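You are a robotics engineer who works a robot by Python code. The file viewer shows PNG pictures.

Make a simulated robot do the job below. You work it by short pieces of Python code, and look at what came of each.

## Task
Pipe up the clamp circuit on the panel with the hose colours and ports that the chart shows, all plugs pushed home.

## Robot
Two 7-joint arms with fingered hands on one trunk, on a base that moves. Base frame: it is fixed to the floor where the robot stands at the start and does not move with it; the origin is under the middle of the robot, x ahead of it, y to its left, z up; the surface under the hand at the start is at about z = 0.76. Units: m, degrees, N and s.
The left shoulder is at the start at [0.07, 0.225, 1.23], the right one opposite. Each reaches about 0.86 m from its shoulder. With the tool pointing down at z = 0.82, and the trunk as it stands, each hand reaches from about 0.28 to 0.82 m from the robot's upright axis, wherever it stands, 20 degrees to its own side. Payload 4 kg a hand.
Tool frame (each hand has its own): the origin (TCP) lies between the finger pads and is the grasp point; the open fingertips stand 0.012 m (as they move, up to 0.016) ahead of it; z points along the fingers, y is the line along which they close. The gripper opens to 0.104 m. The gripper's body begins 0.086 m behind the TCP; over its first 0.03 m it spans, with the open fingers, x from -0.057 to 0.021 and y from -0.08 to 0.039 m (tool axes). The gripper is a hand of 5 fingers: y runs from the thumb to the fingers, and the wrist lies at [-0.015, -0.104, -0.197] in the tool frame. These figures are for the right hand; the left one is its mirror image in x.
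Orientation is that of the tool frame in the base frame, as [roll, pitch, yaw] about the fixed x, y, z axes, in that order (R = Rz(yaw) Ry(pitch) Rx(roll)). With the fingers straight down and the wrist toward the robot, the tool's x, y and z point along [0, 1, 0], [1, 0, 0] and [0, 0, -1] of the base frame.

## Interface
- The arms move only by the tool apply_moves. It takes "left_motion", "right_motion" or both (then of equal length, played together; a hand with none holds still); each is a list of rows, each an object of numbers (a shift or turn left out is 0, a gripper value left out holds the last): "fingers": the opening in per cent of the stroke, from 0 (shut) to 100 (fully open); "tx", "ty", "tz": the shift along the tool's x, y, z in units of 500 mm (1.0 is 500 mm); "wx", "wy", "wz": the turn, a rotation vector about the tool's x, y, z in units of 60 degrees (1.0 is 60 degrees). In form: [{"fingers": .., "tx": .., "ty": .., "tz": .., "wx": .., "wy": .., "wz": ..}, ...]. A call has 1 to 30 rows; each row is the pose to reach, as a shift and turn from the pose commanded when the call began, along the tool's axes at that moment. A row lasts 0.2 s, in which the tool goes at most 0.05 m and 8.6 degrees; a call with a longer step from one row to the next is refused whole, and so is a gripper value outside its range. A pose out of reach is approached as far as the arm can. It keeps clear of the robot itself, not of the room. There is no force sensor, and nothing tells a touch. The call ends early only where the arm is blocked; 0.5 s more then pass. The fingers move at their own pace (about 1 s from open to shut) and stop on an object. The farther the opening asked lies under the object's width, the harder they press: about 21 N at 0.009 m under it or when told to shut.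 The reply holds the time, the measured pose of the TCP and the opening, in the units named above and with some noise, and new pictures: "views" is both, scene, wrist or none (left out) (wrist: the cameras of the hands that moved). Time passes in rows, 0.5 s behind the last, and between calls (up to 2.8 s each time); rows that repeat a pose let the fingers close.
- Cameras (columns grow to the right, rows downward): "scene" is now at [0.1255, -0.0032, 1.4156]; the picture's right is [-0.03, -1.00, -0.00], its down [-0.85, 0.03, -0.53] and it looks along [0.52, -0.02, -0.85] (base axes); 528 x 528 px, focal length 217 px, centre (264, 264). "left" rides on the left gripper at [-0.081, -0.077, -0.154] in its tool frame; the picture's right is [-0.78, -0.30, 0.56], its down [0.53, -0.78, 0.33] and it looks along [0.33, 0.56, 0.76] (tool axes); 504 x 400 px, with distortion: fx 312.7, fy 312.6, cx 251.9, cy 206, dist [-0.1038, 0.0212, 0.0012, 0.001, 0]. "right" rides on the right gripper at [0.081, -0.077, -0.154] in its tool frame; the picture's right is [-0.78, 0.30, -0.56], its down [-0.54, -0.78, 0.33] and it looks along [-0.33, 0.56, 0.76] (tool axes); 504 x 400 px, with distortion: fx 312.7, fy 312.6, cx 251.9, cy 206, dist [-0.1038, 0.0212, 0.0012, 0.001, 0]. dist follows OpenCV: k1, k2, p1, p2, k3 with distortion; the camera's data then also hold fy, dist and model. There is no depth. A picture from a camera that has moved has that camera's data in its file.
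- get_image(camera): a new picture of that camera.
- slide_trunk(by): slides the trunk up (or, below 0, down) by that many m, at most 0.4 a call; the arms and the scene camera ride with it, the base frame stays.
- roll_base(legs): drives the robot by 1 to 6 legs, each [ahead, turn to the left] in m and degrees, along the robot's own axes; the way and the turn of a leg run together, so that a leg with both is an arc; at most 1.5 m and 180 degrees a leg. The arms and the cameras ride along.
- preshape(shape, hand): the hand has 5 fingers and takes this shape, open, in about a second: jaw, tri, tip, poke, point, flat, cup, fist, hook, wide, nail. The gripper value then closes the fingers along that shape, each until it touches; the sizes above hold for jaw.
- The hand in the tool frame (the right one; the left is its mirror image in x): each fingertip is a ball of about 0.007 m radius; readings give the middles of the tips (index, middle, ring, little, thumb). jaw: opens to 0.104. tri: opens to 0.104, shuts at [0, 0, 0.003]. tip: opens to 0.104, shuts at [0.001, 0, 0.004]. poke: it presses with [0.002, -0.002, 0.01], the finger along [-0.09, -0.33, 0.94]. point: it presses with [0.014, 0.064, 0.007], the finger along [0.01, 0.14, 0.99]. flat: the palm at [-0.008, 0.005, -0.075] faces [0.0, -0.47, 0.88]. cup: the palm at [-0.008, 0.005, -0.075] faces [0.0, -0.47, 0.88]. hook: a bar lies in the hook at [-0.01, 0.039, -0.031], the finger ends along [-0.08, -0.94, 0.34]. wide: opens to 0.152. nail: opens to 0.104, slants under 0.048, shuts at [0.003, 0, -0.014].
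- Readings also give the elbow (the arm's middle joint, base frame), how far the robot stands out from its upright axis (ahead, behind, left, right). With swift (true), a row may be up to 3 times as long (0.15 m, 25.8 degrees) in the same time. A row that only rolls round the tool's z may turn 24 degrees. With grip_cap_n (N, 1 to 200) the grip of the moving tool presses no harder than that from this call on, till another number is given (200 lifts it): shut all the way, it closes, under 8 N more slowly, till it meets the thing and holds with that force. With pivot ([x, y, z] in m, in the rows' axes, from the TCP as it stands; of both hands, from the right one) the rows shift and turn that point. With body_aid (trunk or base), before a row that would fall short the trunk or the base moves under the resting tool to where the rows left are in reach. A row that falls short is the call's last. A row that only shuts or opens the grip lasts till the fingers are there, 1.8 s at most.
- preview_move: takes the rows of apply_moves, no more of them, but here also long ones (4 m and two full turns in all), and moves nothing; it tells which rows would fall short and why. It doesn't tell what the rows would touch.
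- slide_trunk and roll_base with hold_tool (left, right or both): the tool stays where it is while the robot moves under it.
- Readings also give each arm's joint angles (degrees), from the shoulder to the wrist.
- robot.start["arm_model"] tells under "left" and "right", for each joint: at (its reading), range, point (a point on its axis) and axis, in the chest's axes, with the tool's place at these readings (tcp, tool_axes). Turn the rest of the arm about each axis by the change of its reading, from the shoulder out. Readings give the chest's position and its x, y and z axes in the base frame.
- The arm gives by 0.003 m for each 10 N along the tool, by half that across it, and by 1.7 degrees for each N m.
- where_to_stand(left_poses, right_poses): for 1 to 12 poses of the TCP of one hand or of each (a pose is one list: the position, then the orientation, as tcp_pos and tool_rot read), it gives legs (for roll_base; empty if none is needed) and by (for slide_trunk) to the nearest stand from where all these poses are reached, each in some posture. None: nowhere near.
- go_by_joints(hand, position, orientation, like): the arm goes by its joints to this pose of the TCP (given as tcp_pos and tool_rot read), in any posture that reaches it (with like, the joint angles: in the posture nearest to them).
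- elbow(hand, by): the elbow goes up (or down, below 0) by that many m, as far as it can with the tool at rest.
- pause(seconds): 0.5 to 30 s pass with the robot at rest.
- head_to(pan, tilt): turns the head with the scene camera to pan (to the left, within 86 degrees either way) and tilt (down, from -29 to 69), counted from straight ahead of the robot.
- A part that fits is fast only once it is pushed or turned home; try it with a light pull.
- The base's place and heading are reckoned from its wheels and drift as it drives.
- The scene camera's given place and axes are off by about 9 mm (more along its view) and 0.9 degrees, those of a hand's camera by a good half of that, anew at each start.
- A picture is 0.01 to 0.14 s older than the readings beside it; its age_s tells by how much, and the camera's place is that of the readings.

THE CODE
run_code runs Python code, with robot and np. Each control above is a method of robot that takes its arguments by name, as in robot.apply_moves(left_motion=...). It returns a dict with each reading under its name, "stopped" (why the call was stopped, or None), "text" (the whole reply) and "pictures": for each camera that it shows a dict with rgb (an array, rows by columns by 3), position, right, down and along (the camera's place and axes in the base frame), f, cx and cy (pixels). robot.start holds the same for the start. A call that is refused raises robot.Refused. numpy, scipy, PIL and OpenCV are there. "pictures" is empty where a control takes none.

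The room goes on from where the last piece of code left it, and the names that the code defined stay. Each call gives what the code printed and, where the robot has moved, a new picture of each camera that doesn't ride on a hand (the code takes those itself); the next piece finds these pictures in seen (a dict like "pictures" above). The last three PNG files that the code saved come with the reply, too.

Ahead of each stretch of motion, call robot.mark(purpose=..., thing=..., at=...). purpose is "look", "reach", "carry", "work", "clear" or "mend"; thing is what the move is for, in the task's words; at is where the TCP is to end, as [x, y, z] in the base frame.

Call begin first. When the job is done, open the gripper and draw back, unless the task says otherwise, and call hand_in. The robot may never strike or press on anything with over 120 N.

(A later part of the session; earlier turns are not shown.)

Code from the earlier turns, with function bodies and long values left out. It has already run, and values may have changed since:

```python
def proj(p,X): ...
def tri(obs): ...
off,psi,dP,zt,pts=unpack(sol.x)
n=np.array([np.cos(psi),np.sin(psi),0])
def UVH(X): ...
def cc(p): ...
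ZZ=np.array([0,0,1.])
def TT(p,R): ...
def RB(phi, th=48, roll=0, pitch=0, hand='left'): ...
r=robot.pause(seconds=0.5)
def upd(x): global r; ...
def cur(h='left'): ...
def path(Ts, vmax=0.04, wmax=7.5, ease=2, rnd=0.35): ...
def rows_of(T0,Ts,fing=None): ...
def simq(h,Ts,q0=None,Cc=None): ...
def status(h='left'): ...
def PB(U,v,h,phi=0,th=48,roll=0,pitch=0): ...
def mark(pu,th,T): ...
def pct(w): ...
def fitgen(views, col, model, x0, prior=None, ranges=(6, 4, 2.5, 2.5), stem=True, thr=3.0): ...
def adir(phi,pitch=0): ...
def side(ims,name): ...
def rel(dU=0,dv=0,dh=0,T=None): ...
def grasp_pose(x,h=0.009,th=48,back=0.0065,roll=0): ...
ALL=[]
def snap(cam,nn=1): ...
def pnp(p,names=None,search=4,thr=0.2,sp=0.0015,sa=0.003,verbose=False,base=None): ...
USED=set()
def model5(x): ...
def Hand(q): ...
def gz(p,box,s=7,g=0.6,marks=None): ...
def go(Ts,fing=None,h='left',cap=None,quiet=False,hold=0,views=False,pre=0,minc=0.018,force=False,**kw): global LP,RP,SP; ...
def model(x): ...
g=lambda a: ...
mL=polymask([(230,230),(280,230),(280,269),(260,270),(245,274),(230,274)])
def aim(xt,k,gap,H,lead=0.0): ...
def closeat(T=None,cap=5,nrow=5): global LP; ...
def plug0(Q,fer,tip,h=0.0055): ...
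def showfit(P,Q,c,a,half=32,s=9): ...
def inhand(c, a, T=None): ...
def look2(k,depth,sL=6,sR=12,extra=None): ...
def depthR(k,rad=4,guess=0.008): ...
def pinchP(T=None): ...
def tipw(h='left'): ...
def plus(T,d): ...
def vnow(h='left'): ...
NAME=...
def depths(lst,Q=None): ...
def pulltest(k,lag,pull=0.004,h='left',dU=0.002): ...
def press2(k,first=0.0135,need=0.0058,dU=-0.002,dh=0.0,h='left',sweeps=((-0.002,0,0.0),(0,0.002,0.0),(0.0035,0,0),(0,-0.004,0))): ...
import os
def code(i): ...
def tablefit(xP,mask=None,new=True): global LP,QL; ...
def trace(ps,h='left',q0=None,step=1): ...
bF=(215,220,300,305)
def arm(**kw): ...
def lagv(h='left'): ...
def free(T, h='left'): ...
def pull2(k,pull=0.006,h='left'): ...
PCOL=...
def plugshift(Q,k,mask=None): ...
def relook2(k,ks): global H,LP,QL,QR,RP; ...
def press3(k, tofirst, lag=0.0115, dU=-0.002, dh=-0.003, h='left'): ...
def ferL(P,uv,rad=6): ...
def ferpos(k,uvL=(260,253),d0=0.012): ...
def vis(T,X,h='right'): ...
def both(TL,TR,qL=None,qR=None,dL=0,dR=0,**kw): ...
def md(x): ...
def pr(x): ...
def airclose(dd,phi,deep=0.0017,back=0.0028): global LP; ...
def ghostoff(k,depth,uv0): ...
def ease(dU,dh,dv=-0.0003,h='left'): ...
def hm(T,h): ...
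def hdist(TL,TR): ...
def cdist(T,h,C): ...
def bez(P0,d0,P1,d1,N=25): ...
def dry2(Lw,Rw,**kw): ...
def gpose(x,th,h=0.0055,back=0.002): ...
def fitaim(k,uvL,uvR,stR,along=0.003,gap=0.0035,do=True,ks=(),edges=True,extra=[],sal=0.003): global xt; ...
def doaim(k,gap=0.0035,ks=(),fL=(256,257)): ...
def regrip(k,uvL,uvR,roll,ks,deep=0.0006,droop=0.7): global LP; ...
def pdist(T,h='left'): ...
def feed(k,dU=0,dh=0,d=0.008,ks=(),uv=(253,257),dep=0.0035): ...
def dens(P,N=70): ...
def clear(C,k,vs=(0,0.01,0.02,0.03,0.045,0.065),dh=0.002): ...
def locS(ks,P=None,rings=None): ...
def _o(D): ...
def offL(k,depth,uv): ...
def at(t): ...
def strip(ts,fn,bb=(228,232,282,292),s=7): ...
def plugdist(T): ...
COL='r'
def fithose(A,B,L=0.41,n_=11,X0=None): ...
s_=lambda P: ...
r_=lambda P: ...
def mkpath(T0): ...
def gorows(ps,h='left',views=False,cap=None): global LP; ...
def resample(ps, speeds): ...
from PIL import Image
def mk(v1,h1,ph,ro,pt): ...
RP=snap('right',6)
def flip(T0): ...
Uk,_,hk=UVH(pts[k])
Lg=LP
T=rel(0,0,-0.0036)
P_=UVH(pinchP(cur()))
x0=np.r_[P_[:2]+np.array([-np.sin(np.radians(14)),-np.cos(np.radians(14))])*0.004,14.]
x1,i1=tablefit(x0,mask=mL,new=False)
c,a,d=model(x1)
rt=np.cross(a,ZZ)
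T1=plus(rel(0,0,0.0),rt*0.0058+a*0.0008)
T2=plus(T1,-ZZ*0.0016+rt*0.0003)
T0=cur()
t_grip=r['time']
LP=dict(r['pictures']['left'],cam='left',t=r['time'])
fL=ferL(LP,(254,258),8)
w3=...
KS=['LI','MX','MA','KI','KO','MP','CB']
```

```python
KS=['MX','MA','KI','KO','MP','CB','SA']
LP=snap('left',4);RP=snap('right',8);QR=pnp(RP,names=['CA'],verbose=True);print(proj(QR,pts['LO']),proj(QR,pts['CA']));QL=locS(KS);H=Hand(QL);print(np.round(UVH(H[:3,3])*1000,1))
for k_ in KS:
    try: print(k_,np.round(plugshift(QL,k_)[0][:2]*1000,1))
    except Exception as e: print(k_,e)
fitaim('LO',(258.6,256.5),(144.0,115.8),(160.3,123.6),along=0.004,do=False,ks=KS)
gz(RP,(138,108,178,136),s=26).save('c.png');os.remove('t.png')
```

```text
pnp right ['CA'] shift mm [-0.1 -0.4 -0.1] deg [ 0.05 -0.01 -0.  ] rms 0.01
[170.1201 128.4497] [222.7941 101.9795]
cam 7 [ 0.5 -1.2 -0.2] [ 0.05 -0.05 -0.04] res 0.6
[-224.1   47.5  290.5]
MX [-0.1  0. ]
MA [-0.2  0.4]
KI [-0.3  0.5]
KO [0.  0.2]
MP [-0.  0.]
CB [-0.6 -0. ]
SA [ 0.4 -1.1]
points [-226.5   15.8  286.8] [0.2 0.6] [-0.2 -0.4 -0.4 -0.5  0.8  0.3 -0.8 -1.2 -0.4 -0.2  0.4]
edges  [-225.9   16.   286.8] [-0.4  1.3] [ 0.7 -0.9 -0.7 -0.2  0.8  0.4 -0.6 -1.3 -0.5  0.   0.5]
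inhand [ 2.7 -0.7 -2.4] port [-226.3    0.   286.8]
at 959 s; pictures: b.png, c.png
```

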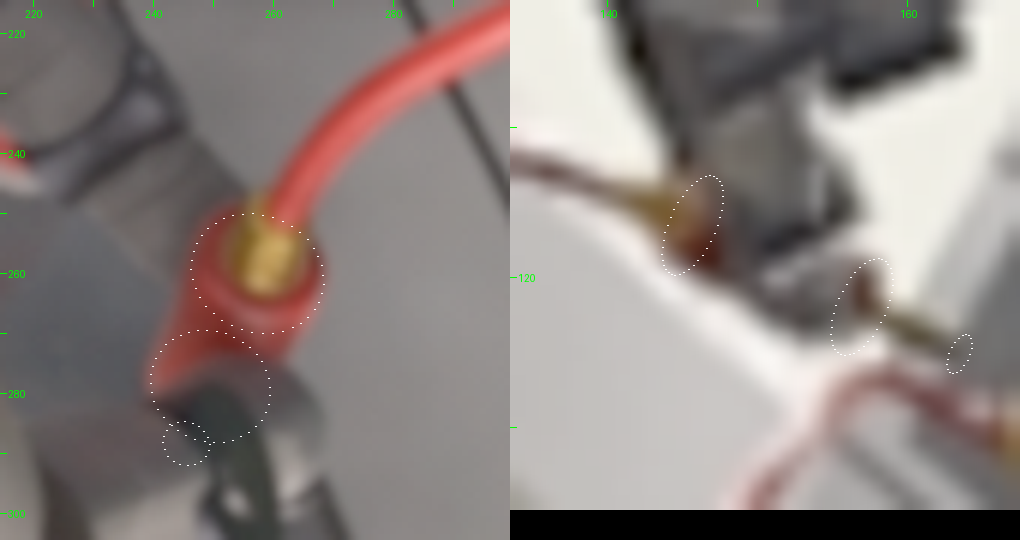

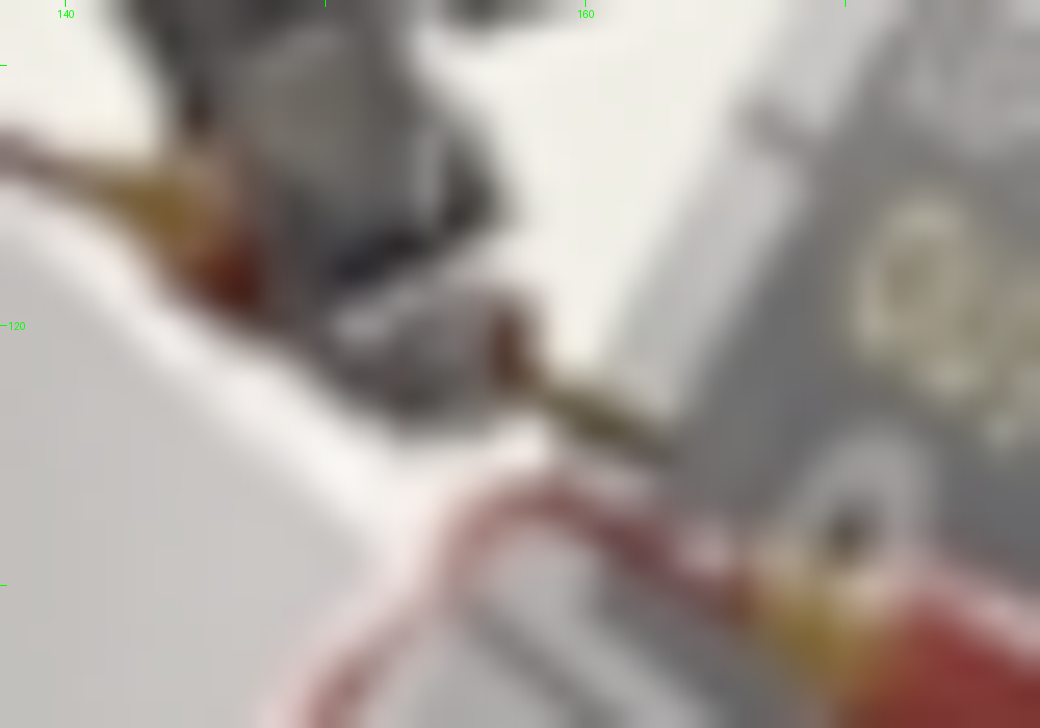

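```python
xt=np.array([-0.2261,0.0159,0.2863,0.0,0.8])
go([aim(xt,'LO',0.0025,H)],views=True,vmax=0.008,wmax=3,minc=0.012)
relook2('LO',KS);QR=pnp(RP,names=['CA']);side(look2('LO',-0.0025),'a.png');print(r['time']-t_grip)
ghostoff('LO',-0.0025,(258,259));print(proj(QR,pts['LO']-n*0.046),proj(QR,pts['LO']-n*0.009))
gz(RP,(142,110,182,138),s=26).save('c.png');os.remove('t.png')
```

```text
t 960.0 left UVH [-225.6   35.   290.9] q [ 55  82 -68 117  76 -28 -56] sw 94 clr [21.9  6.2] grip 0.0102 hs 0.537 
   err [0.3 0.5 0. ] tips [ -1.1   9.9   3.2   1.3 -12.6   2. ]
cam 7 [ 0.3 -2.4  0. ] [ 0.05 -0.07 -0.01] res 0.5
hand [-224.1   34.   291.9] pinch [-225.5   32.1  290.1] [] tipw 22.5 lag [-0.7  0.3 -0.6]
4.5
ferrule off dU -0.2 dh 0.9 at depth -2.5 [258.9 256.7]
[150.0576 118.3304] [166.3466 126.5512]
at 960 s; pictures: scene, a.png, c.png
```

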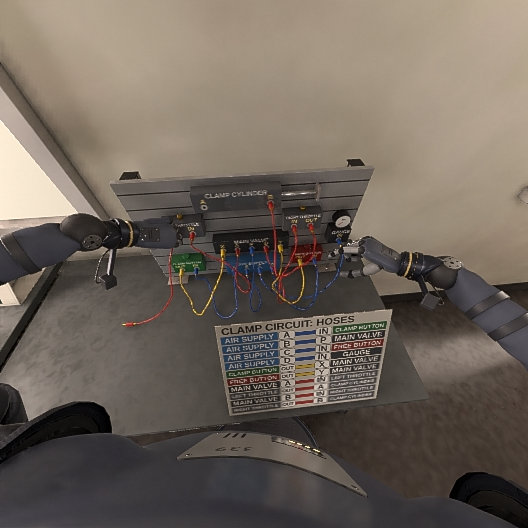

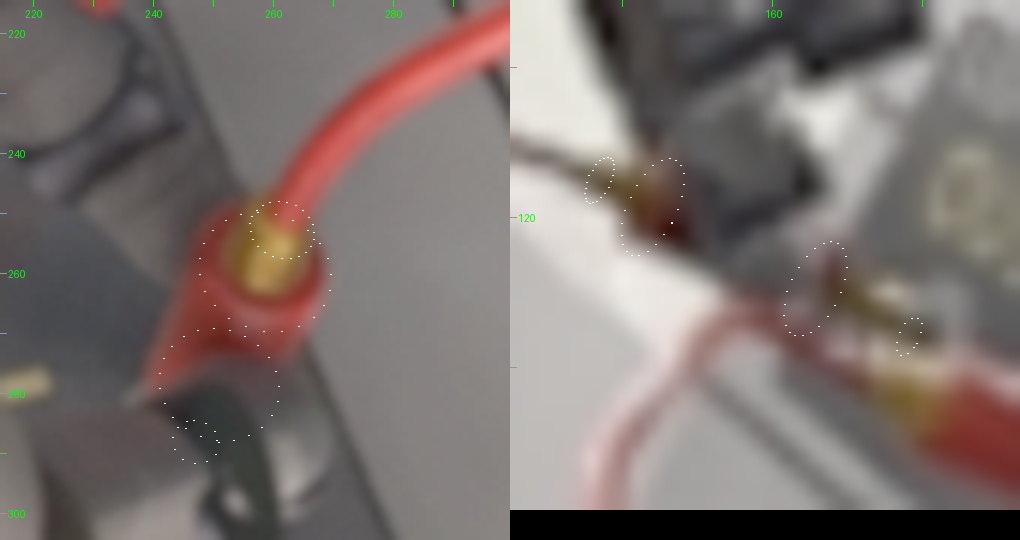

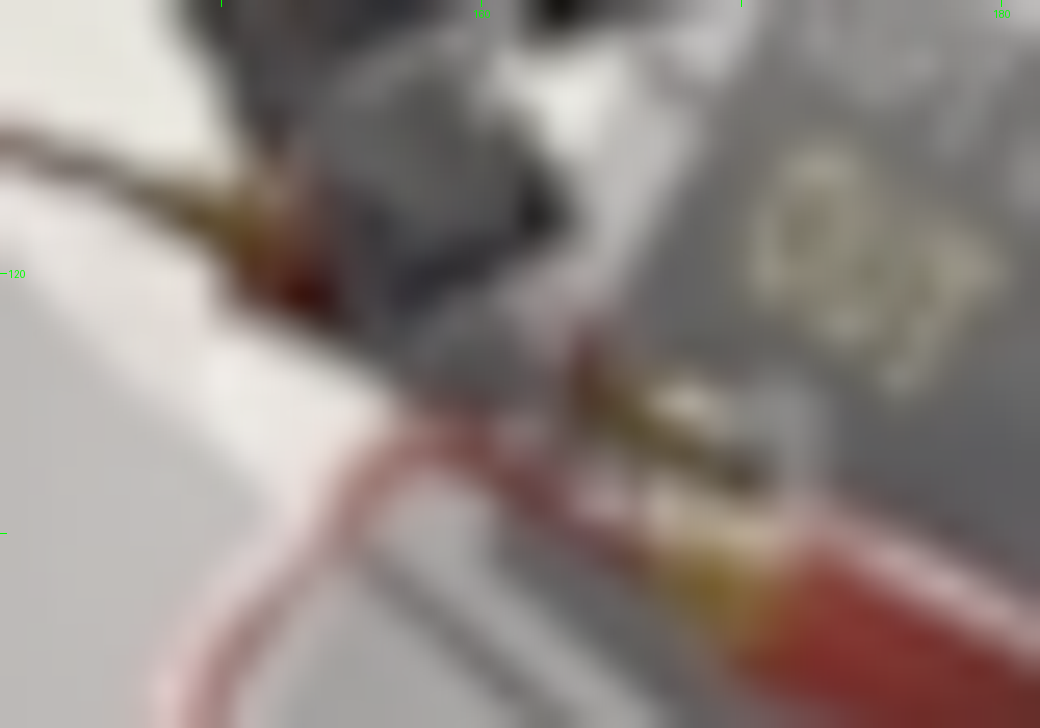

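```python
mark('work','push the plug into '+NAME['LO'],rel(0,-0.019,0))
v0=vnow('left');go([rel(-0.0007,-0.0075,-0.0009)],views=True,vmax=0.005,ease=1,minc=0.012);fL=ferL(LP,(259,258),8);adv=v0-vnow('left');print(fL,tipw(),adv)
if tipw()>20.5 and fL[0]<263 and fL[1]>253 and adv>0.005:
    press3('LO',0.0055,lag=0.012,dU=-0.0028,dh=-0.001)
relook2('LO',KS);QR=pnp(RP,names=['CA']);ghostoff('LO',0.0128,(259,257));print(pdist(cur()),depthR('LO',rad=3,guess=0.013));side(look2('LO',0.0128),'a.png')
```

```text
t 961.3 left UVH [-224.9   27.   289.8] q [ 55  81 -68 115  77 -29 -57] sw 93 clr [22.1  5.4] grip 0.0107 hs 0.537 
   err [ 1.4 -0.4 -0.2] tips [ -1.1   9.9   3.2   1.3 -12.6   2. ]
[259.8085 256.6878] 22.5 0.007948497091344375
adv 12.7 lag [-3.5 -6.  -2.9] at [-226.4   14.3  291.1] tips [ -1.6   8.5   4.3   0.  -11.2   1.7]
cam 7 [ 0.  -1.4  1.6] [-0.05 -0.21 -0.06] res 0.5
hand [-225.    14.8  292.5] pinch [-226.5   13.3  289.8] [] tipw 19.7 lag [-3.5 -6.  -2.9]
ferrule off dU -1.2 dh 0.2 at depth 12.8 [262.6 252.6]
('L', 5) (array([160.3, 125.4]), (np.float64(19.4), np.float64(0.83)))
at 963 s; pictures: scene, a.png
```

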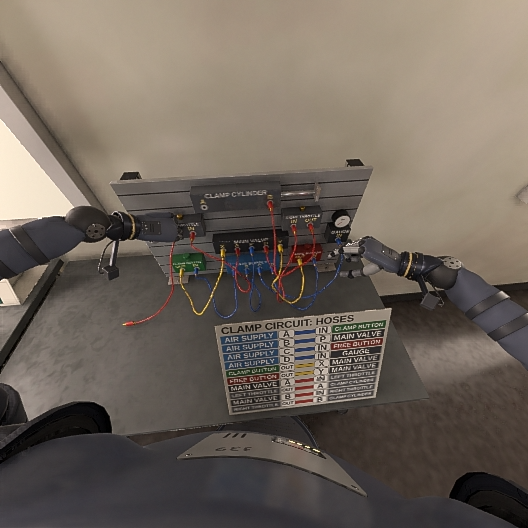

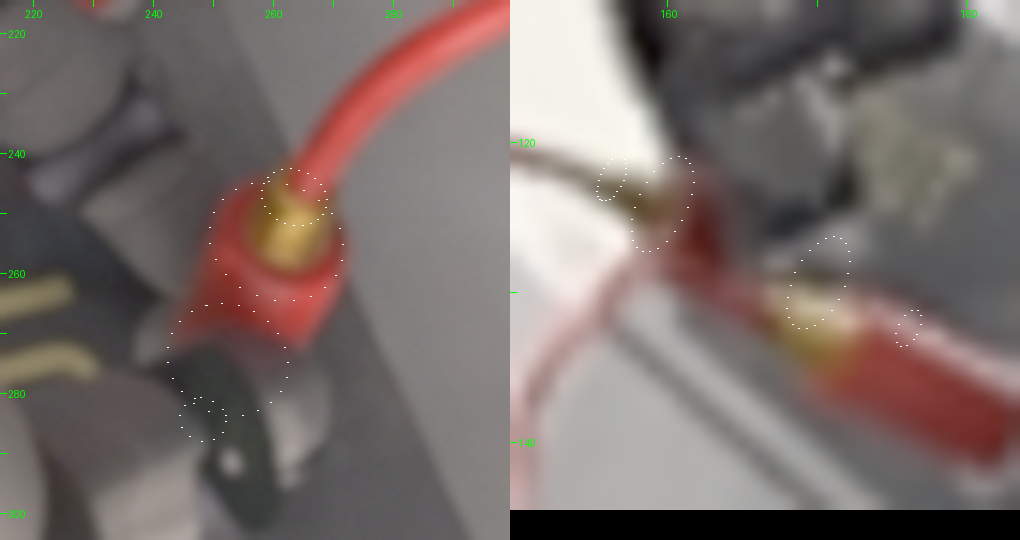

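```python
pull2('LO',0.006);relook2('LO',KS);RP=snap('right',8);QR=pnp(RP,names=['CA']);print(depthR('LO',rad=2.5,guess=0.013));ghostoff('LO',0.0128,(260,255));side(look2('LO',0.0128),'a.png')
SP=snap('scene',8);QS=cc(SP)
side([gz(SP,(110,225,210,335),s=8),gz(RP,(0,100,170,230),s=6)],'b.png');gz(SP,(114,312,154,336),s=22).save('c.png');os.remove('t.png')
```

```text
came back 2.7 lag [-1.1  3.3 -1.2] tips [ -0.9  10.8   3.8   1.8 -11.5   1.9]
cam 7 [ 0.4 -1.2  0.2] [ 0.06 -0.11 -0.01] res 0.7
hand [-224.8   16.9  293.1] pinch [-225.2   14.7  291.4] [] tipw 22.3 lag [-1.1  3.3 -1.2]
(array([158.9, 123.2]), (np.float64(18.2), np.float64(0.33)))
ferrule off dU -1.6 dh 0.9 at depth 12.8 [262.  255.6]
at 965 s; pictures: scene, a.png, b.png, c.png
```

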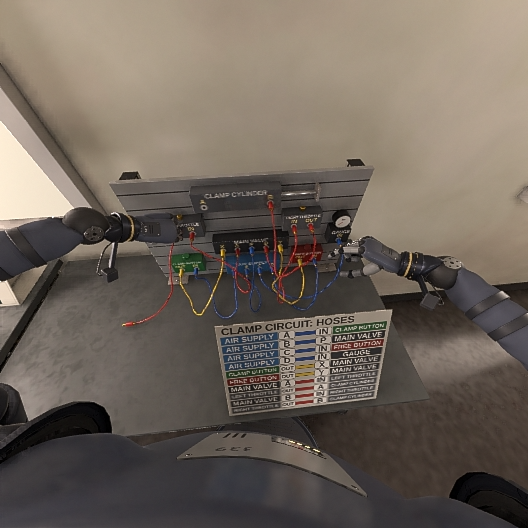

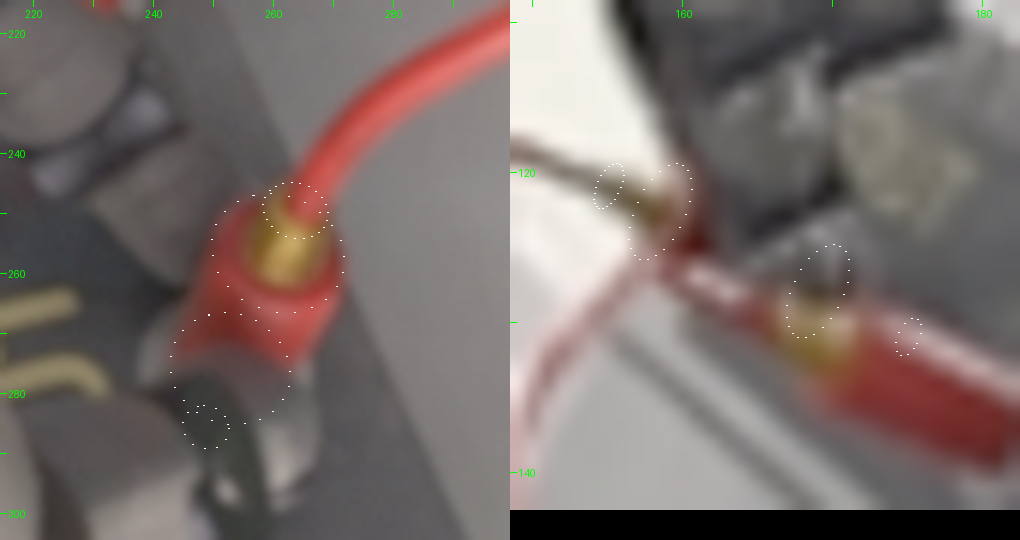

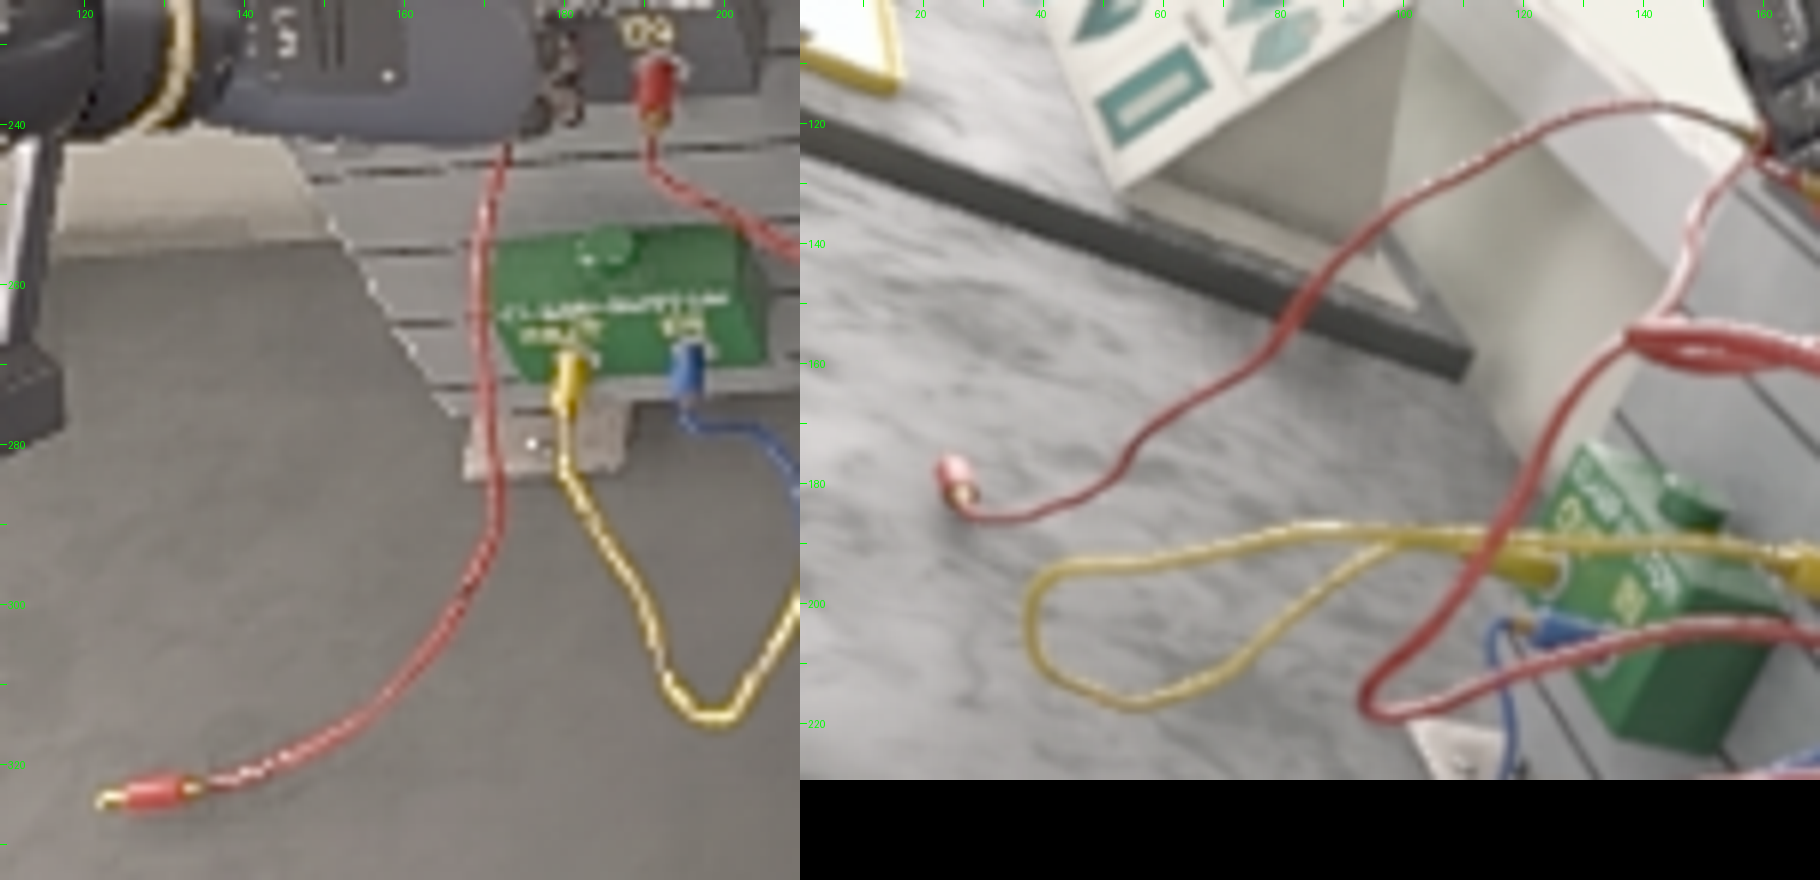

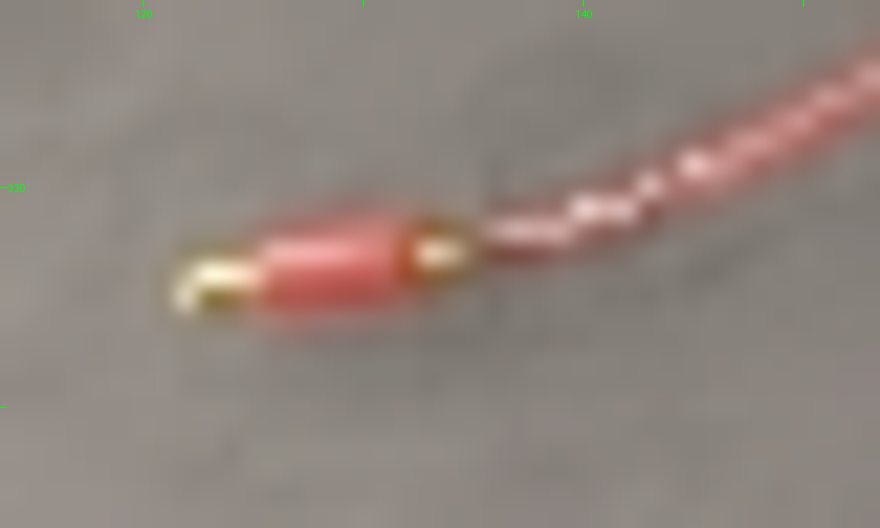

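```python
USED.add('LO');PCOL['LO']='r';PCOL['MA']='r'
PLX=np.vstack([pts[k]-n*v for k in USED for v in (0.005,0.012,0.02)]);FEX=np.vstack([pts[k]-n*v for k in USED for v in (0.028,0.033)])
xP,L_=plug0(QS,(133.3,323.0),(121.3,324.8));print(xP,L_,UVH(tri([(QS,(133.3,323.0)),(QR,(27.3,182.0))])[0]))
fe=proj(QS,pts['LO']-n*0.031)
A=np.array([fe,(172.7,243),(170.5,251),(169.5,260),(170,272),(171,281),(171.5,290),(168,298.5),(162.5,307),(156,314),(148,318.5),(140,321.3),(133.3,323)])
B=np.array([proj(QR,pts['LO']-n*0.031),(150,119.5),(141,117),(130,118.5),(119,123.5),(100,134),(88,144),(79,158),(68,165),(57,172),(51,180),(41,184.5),(32,186),(27.3,182)])
Hr=fithose(A,B,L=0.41)
Tg=grasp_pose(xP,h=0.0066,back=0.0066,roll=3);Tg[:3,:3]=RB(xP[2],48,3,-3);Th=rel(0,0,0.04,Tg)
way=[rel(-0.004,0.014,0.03),PB(-0.255,0.05,0.315,4,48,-3,-3),PB(-0.345,0.07,0.25,28,48,-4,-2),PB(-0.44,0.10,0.125,68,48,0,-3),Th]
ps=path([cur()]+way+[Tg],vmax=0.045,wmax=8);s=trace(ps,step=2);print([pdist(T)[1] for T in ps]);print([round(cdist(T,'left',Hr)*1000) for T in ps]);q0=s[-1][0]
k='CA';Uk,_,hk=UVH(pts[k])
for ro in (-6,4,12):
    w2=[rel(0.002,0.0,0.03,Tg),PB(-0.43,0.115,0.14,70,48,2,0),PB(-0.37,0.10,0.28,38,48,ro/2,2),PB(-0.27,0.08,0.375,10,48,ro,0),PB(-0.17,0.062,0.387,1,48,ro,-2),PB(Uk,0.05,hk+0.003,0,48,ro,-4)]
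    p3=path([Tg]+w2,vmax=0.042,wmax=8.2)+[PB(Uk,v_,hk+0.003,0,48,ro,-4) for v_ in (0.035,0.025,0.016,0.008)];s=simq('left',p3,q0);Qs=np.array([x[0] for x in s])
    print('  ',ro,all(x[1] for x in s),len(p3)-4,'q4max',round(Qs[:,3].max()),'q6max',round(Qs[:,5].max()),'step',round(np.abs(np.diff(Qs,axis=0)).max()),np.round(Qs[-5]).astype(int),np.round(Qs[-1]).astype(int),round(s[-1][3]),np.round(s[-1][2],3),pdist(p3[-2]),min(plugdist(T) for T in p3))
```

```text
[-0.4575  0.1377 93.5673] 0.04084283503066761 [-0.4397  0.1377  0.0095]
33.5 [[-226, 31, 287], [-230, 55, 282], [-235, 74, 270], [-239, 88, 250], [-243, 102, 228], [-247, 113, 204], [-255, 116, 175], [-267, 119, 149], [-287, 126, 121], [-311, 130, 88], [-342, 133, 56], [-386, 138, 29]]
0 [-231   25  304] True [ 56  82 -67 115  80 -30 -58] [23.   5.3] 92
2 [-285   56  293] True [ 51  92 -70 123  53 -24 -29] [22.8  9.3] 101
4 [-341   70  250] True [ 50  94 -80 124  15 -28  13] [21.4 10.9] 108
6 [-382   82  202] True [ 48  91 -87 122  -5 -41  39] [19.5 11.9] 113
8 [-418   93  153] True [ 45  85 -91 117 -10 -53  55] [18.7 12.3] 117
10 [-442  110  105] True [ 41  78 -93 110  -9 -66  67] [18.4 12.8] 118
12 [-449  132   50] True [ 37  68 -93 100  -4 -78  78] [18.8 13.6] 116
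14 [-451  137    7] True [ 34  61 -93  91  -4 -77  83] [19.8 13.7] 117
[16, 34, 46, 58, 77, 90, 94, 98, 109, 117, 123, 129, 134, 135, 136]
[7, 19, 26, 31, 48, 57, 64, 75, 84, 87, 79, 62, 33, 10, 10]
   -6 True 17 q4max 135 q6max -32 step 18 [ 56  63 -49 125  62 -60 -36] [ 58  59 -49 116  64 -59 -43] 70 [0.214 0.037] ('C', 7) 84
   4 True 17 q4max 134 q6max -10 step 36 [-46 116  35 125  49 -18   1] [-46 123  32 116  54 -10  -1] 119 [0.206 0.037] ('C', 7) 85
   12 True 17 q4max 133 q6max -4 step 24 [-44 114  30 125  21 -11  30] [-49 119  33 116  22  -5  31] 116 [0.198 0.038] ('C', 7) 85
at 965 s; pictures: none, as the robot has not moved
```

```python
mark('clear','let go of the plug in LEFT THROTTLE OUT',way[0])
mark('reach','free plug of the red hose on LEFT THROTTLE OUT',Tg)
go([free(T) for T in way],fing=pct(0.022),pre=2,views=True,cap=5,vmax=0.045,wmax=8)
LP=snap('left',3);QL=cc(LP)
o=fitgen([(QL,None,None)],COL,model5,np.r_[xP,0.0075,-5],stem=False,ranges=(8,5,3,2.5,2.5),prior=lambda x:[(x[3]-0.0075)/0.001,(x[4]+5)/4]);x5=o[0];c,a,d=model5(x5);print(x5.round(4),o[1].round(4),o[2],inhand(c,a))
side([showfit(LP,QL,c,a,half=40,s=8),Image.fromarray(g(LP['rgb'])).resize((756,600))],'a.png')
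RP=snap('right',8);QR=pnp(RP,names=['CA']);depths([('LO','r'),('LI','r'),('MA','r')],QR);gz(RP,(140,108,200,148),s=18).save('c.png');os.remove('t.png')
```

```text
t 969.3 left UVH [-448.8  136.7   47.7] q [ 35  66 -90 100  -2 -80  79] sw 114 clr [18.8 13.7] grip 0.0185 hs 0.538 
   err [ 1.   2.7 -0.1] tips [  0.4  18.7   5.2   0.2 -18.8   2.8]
[-0.4522  0.1379 88.9207  0.0078 -5.3055] [0.0013 0.0005 1.1196 0.0006 1.4667] 0.2468131101974328 [  0.4  -1.1 -37.3]
LO depth 11.1 +- 0.6 [0.9 1.2] rms 0.71
LI depth 12.2 +- 0.5 [ 0.5 -1.3] rms 0.31
MA depth 12.6 +- 0.5 [ 0.8 -2.7] rms 0.23
at 969 s; pictures: scene, a.png, c.png
```

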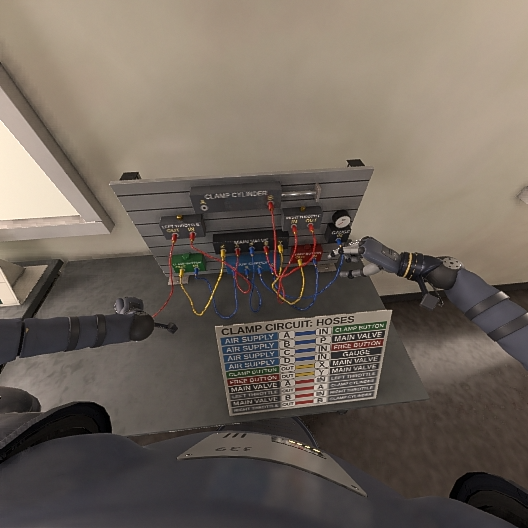

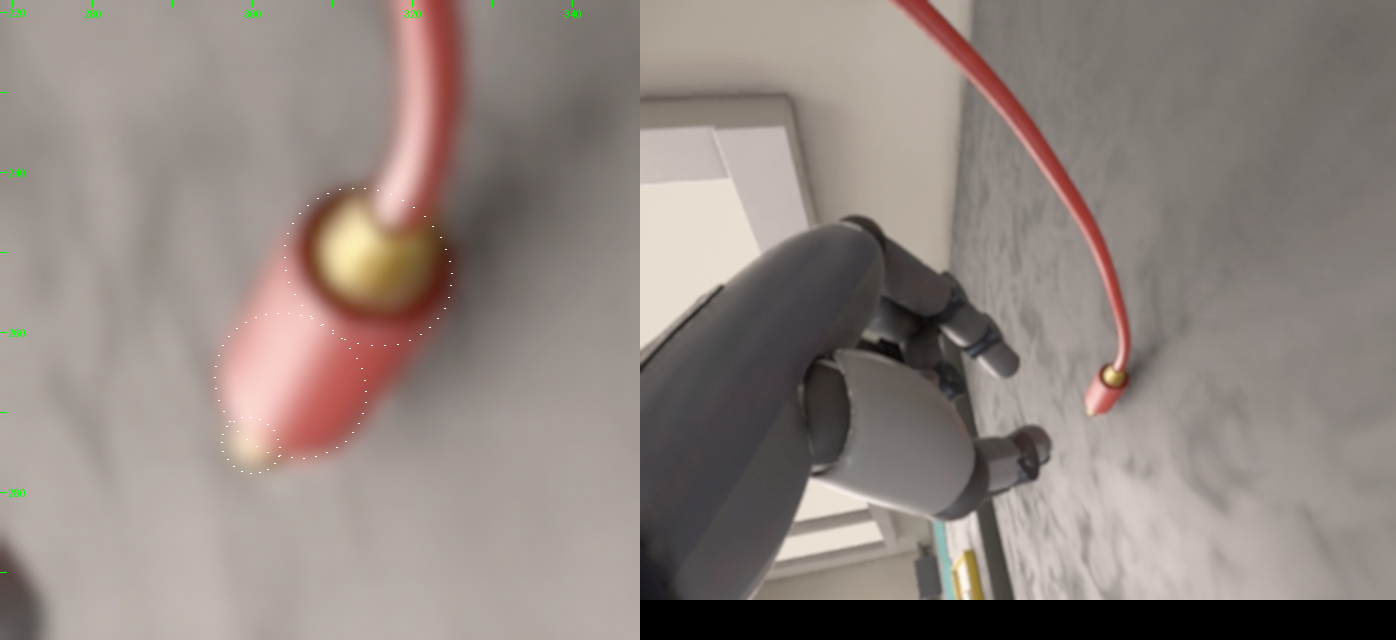

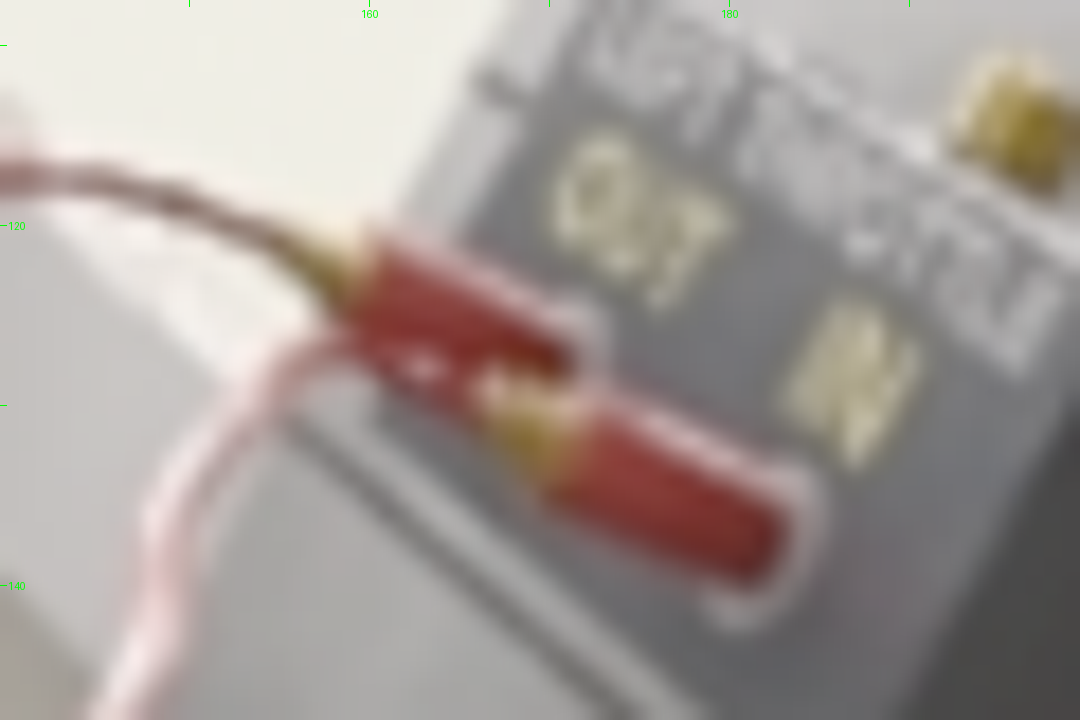

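```python
x5[0]=-0.4536;x5[3]=0.0075;c,a,d=model5(x5)
Tg=TT(c-a*0.0066-ZZ*0.0003,RB(90,48,3,-4.5));print(np.round(UVH(Tg[:3,3])*1000,1))
go([free(rel(0,0,0.02,Tg)),free(Tg)],views=True,vmax=0.015,minc=0.012)
LP=snap('left',2);QL=cc(LP);print(inhand(c,a),ferL(LP,(255,260),7),np.round(lagv()*1000,1))
showfit(LP,QL,c,a,half=45,s=7).save('a.png')
def mkC(ro=-6): return [rel(0.002,0.0,0.03),PB(-0.43,0.115,0.14,68,48,1,-1),PB(-0.37,0.10,0.28,37,48,ro/2,2),PB(-0.27,0.08,0.375,10,48,ro,0),PB(-0.17,0.062,0.387,1,48,ro,-2),PB(Uk,0.05,hk+0.003,0,48,ro*0.7,-4)]
p3=path([cur()]+mkC(),vmax=0.042,wmax=8.2);s=trace(p3,step=2);print(robot.preview_move(left_motion=rows_of(cur(),p3))['text'][:60])
```

```text
[-447.   138.1    7.8]
t 970.5 left UVH [-447.6  135.9   10.6] q [ 32  63 -91  93  -7 -74  82] sw 118 clr [19.8 14.1] grip 0.0185 hs 0.538 
   err [-0.9  0.6  1. ] tips [  0.4  18.7   5.2   1.6 -19.    3. ]
[ 2.4 -2.  -0.9] [254.4589 263.251 ] [ 0.7  2.3 -2.8]
0 [-447  135   24] True [ 33  65 -91  96  -7 -75  81] [19.3 14. ] 117
2 [-438  126   87] True [ 37  74 -91 109 -10 -73  72] [17.3 14.1] 117
4 [-422  114  155] True [ 41  85 -91 120 -12 -63  60] [17.3 14.3] 118
6 [-394  106  224] True [ 46  94 -87 129  -9 -51  45] [18.7 14.5] 115
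8 [-358   98  289] True [ 49 101 -78 134   8 -37  23] [21.4 14.2] 110
10 [-303   87  343] True [ 45 101 -59 134  40 -31 -10] [23.8 13. ] 103
12 [-235   74  378] True [ 43  90 -44 132  65 -40 -35] [24.1 11.1] 90
14 [-158   59  384] True [ 49  71 -42 128  64 -56 -38] [21.6  9.1] 75
16 [-120   50  380] True [ 51  62 -44 125  62 -60 -37] [20.   7.9] 70
every row is in reach
left fingertips at the last pose, as n
at 970 s; pictures: scene, a.png
```

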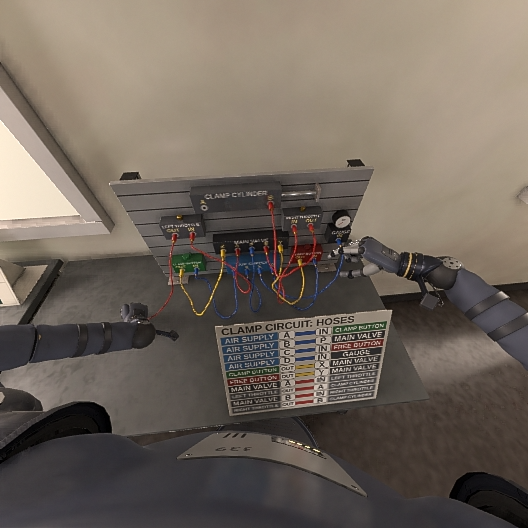

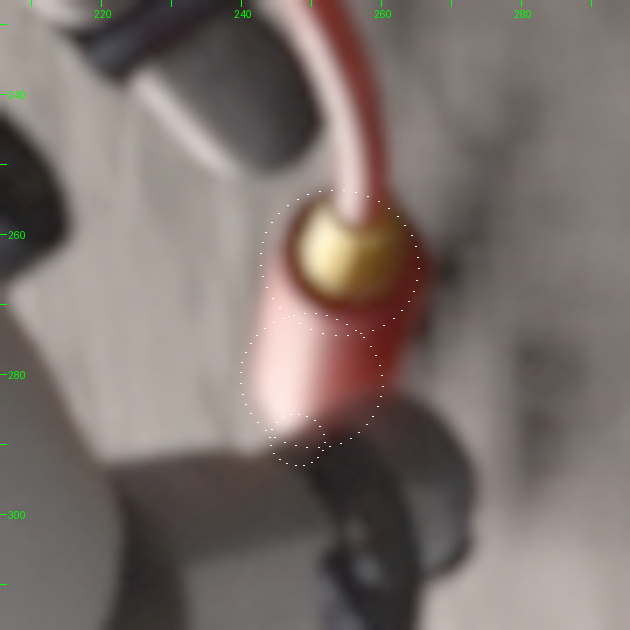

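```python
lf=-np.cross(adir(90),ZZ)
closeat(plus(rel(0,0,0.0),lf*0.0012),cap=10,nrow=5);t_grip=r['time'];fL=ferL(LP,(254,258),7);print(tipw(),np.round(lagv()*1000,1),fL)
Lg=LP
if 20.8<tipw()<24.8 and abs(fL[0]-254.7)<2.2 and abs(fL[1]-258)<3:
    w2=mkC();mark('carry','red hose plug to CLAMP CYLINDER A',w2[-1])
    go([free(T) for T in w2],views=True,vmax=0.042,wmax=8.2);print(tipw(),r['time']-t_grip,ferL(LP,(256,258),9))
    KS=['CB','RI','RO','MX','MA','MP','MY','MB']
    relook2('CA',KS)
    side(look2('CA',-0.013),'a.png')
side([gz(Lg,bF,s=6),gz(LP,bF,s=6)],'b.png');os.remove('t.png');Image.fromarray(g(LP['rgb'])).resize((1260,1000),Image.LANCZOS).save('c.png')
```

```text
t 971.9 left UVH [-446.   138.2   10.9] q [ 32  63 -91  94  -7 -74  82] sw 118 clr [19.7 14.2] grip 0.0071 hs 0.538 
tips [ -1.3  10.4   4.2   0.  -13.4   3. ]
23.8 [-0.9  1.2 -3.1] [254.1039 260.3018]
t 976.1 left UVH [-119.9   49.6  382.8] q [ 53  63 -46 125  62 -59 -36] sw 71 clr [20.2  7.9] grip 0.007 hs 0.539 
   err [-0.7  0.8 -0.3] tips [ -1.3  10.4   4.2   1.1 -12.7   3.2]
23.1 4.2000000000000455 [255.5189 260.7462]
cam 8 [-0.2 -0.8 -0.2] [ 0.19  0.07 -0.09] res 0.7
hand [-119.1   48.9  383. ] pinch [-120.4   46.4  380.4] [] tipw 23.1 lag [-2.   0.7 -1.2]
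at 976 s; pictures: scene, a.png, b.png, c.png
```

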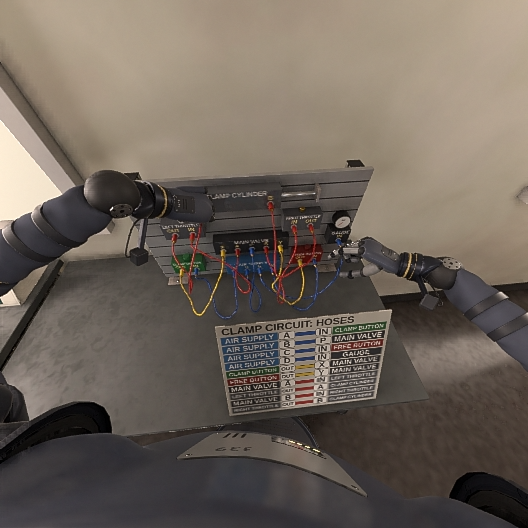

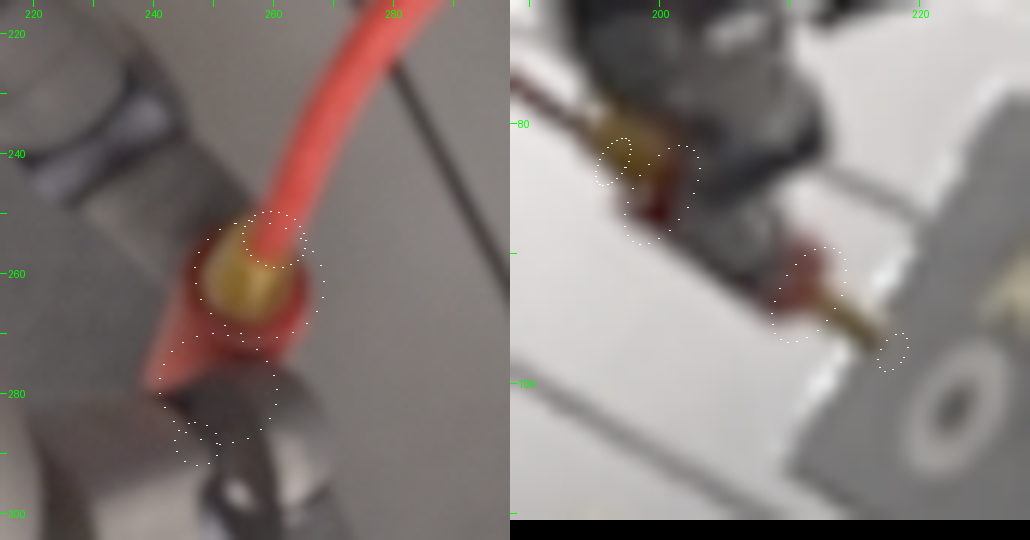

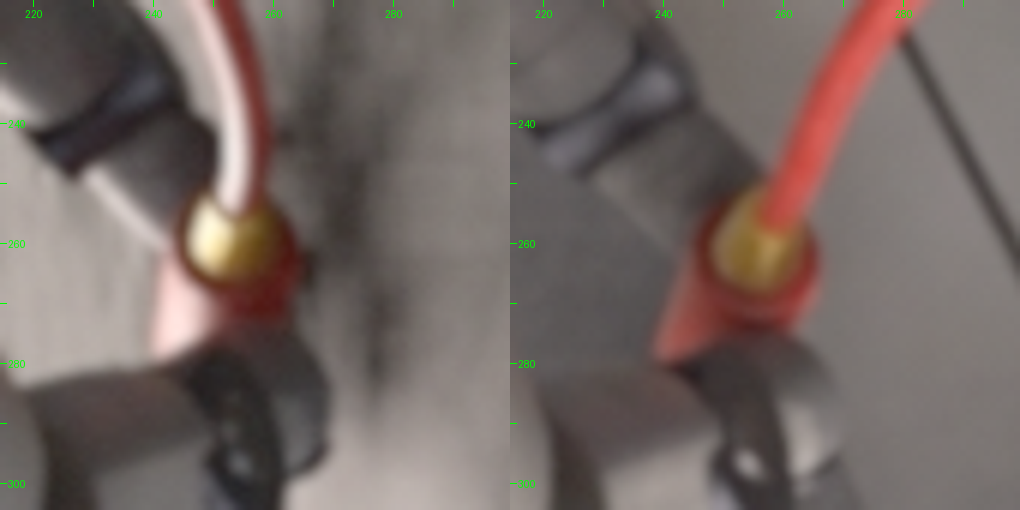

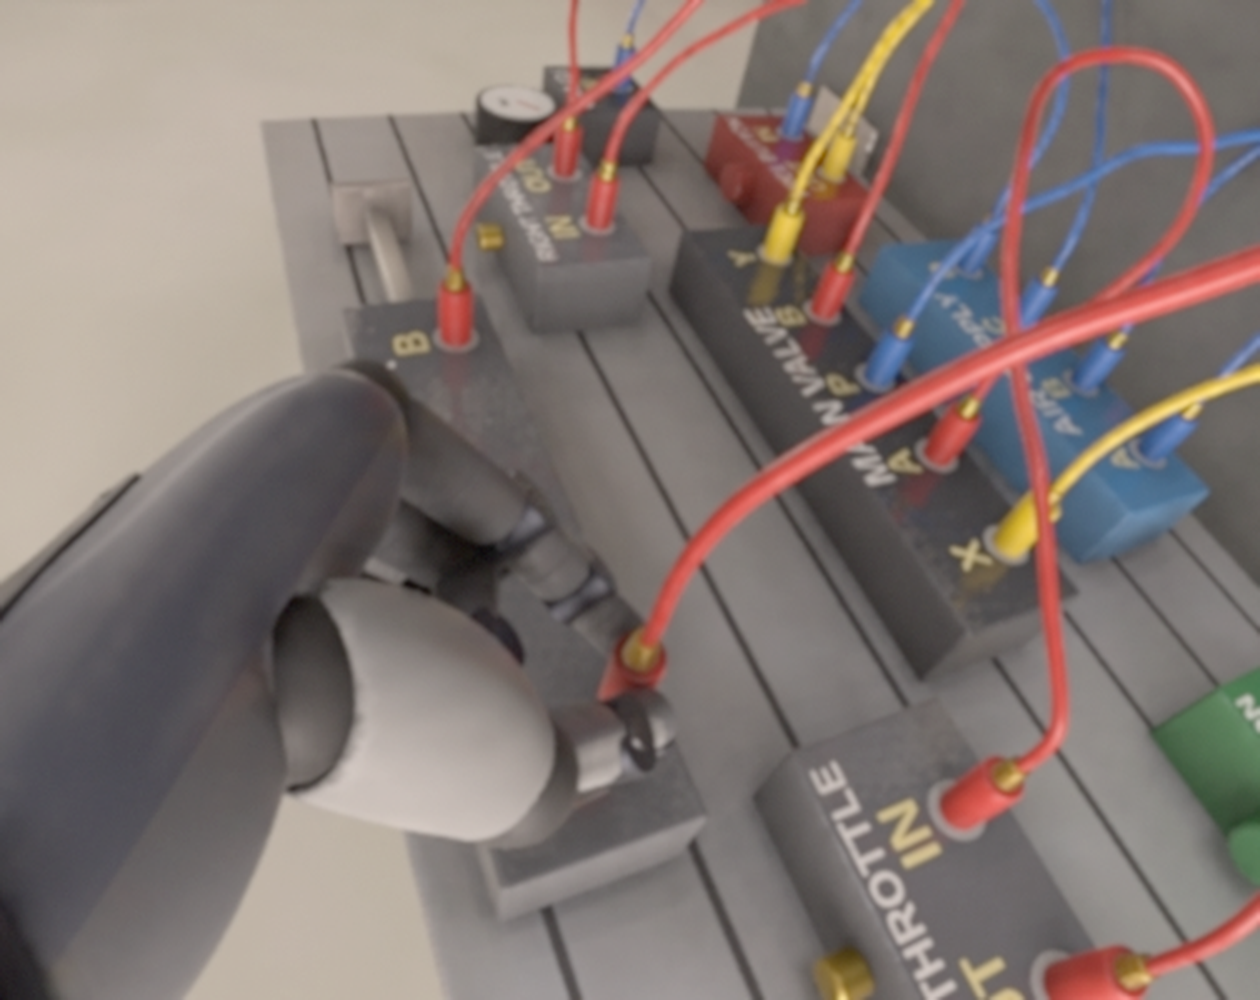

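```python
KS=['CB','RI','RO','MX','MA','MP','MY','MB','LI']
LP=snap('left',4);RP=snap('right',8);QR=pnp(RP,names=['CA'],verbose=True);QL=locS(KS);H=Hand(QL);print(np.round(UVH(H[:3,3])*1000,1))
for k_ in KS:
    try: print(k_,np.round(plugshift(QL,k_)[0][:2]*1000,1))
    except Exception as e: print(k_,e)
depths([('LI','r'),('CB','r'),('MA','r'),('RI','r')],QL)
fitaim('CA',(255.5,260.7),(198.1,81.6),(214.1,95.0),along=0.003,do=False,ks=KS)
gz(RP,(190,74,230,110),s=24).save('c.png');os.remove('t.png')
```

```text
pnp right ['CA'] shift mm [ 0.5 -0.5 -0.1] deg [0.06 0.06 0.03] rms 0.01
cam 9 [-0.2 -0.6 -0.5] [ 0.2   0.06 -0.1 ] res 0.6
[-119.4   49.1  383.1]
CB [-0.3  0.1]
RI [-0.1 -0.1]
RO [0.3 0.4]
MX [-0.1 -0.1]
MA [-0.2  0.6]
MP [-0.5 -0.4]
MY [-0.6  0.6]
MB [-0.4  0.1]
LI [0.2 0.1]
LI depth 12.8 +- 0.5 [ 1.  -1.4] rms 0.24
CB depth 13.1 +- 0.4 [-0.9 -0.9] rms 0.18
MA depth 13.3 +- 0.5 [-0.8 -1.8] rms 0.23
RI depth 12.8 +- 0.5 [-1.9  0.4] rms 0.19
points [-120.9   14.   378.3] [-1.5 -3.2] [-0.8 -0.5 -0.9  0.8  0.1  0.1 -1.2 -0.2  0.8  0.5  0.1]
edges  [-119.8   14.8  378.2] [-3.3 -2.4] [ 1.  -1.2 -2.   1.  -0.1  0.1 -1.  -0.5  0.6  1.2  0.1]
inhand [ 5.1 -1.  -0.9] port [-120.1    0.   377. ]
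at 976 s; pictures: b.png, c.png
```

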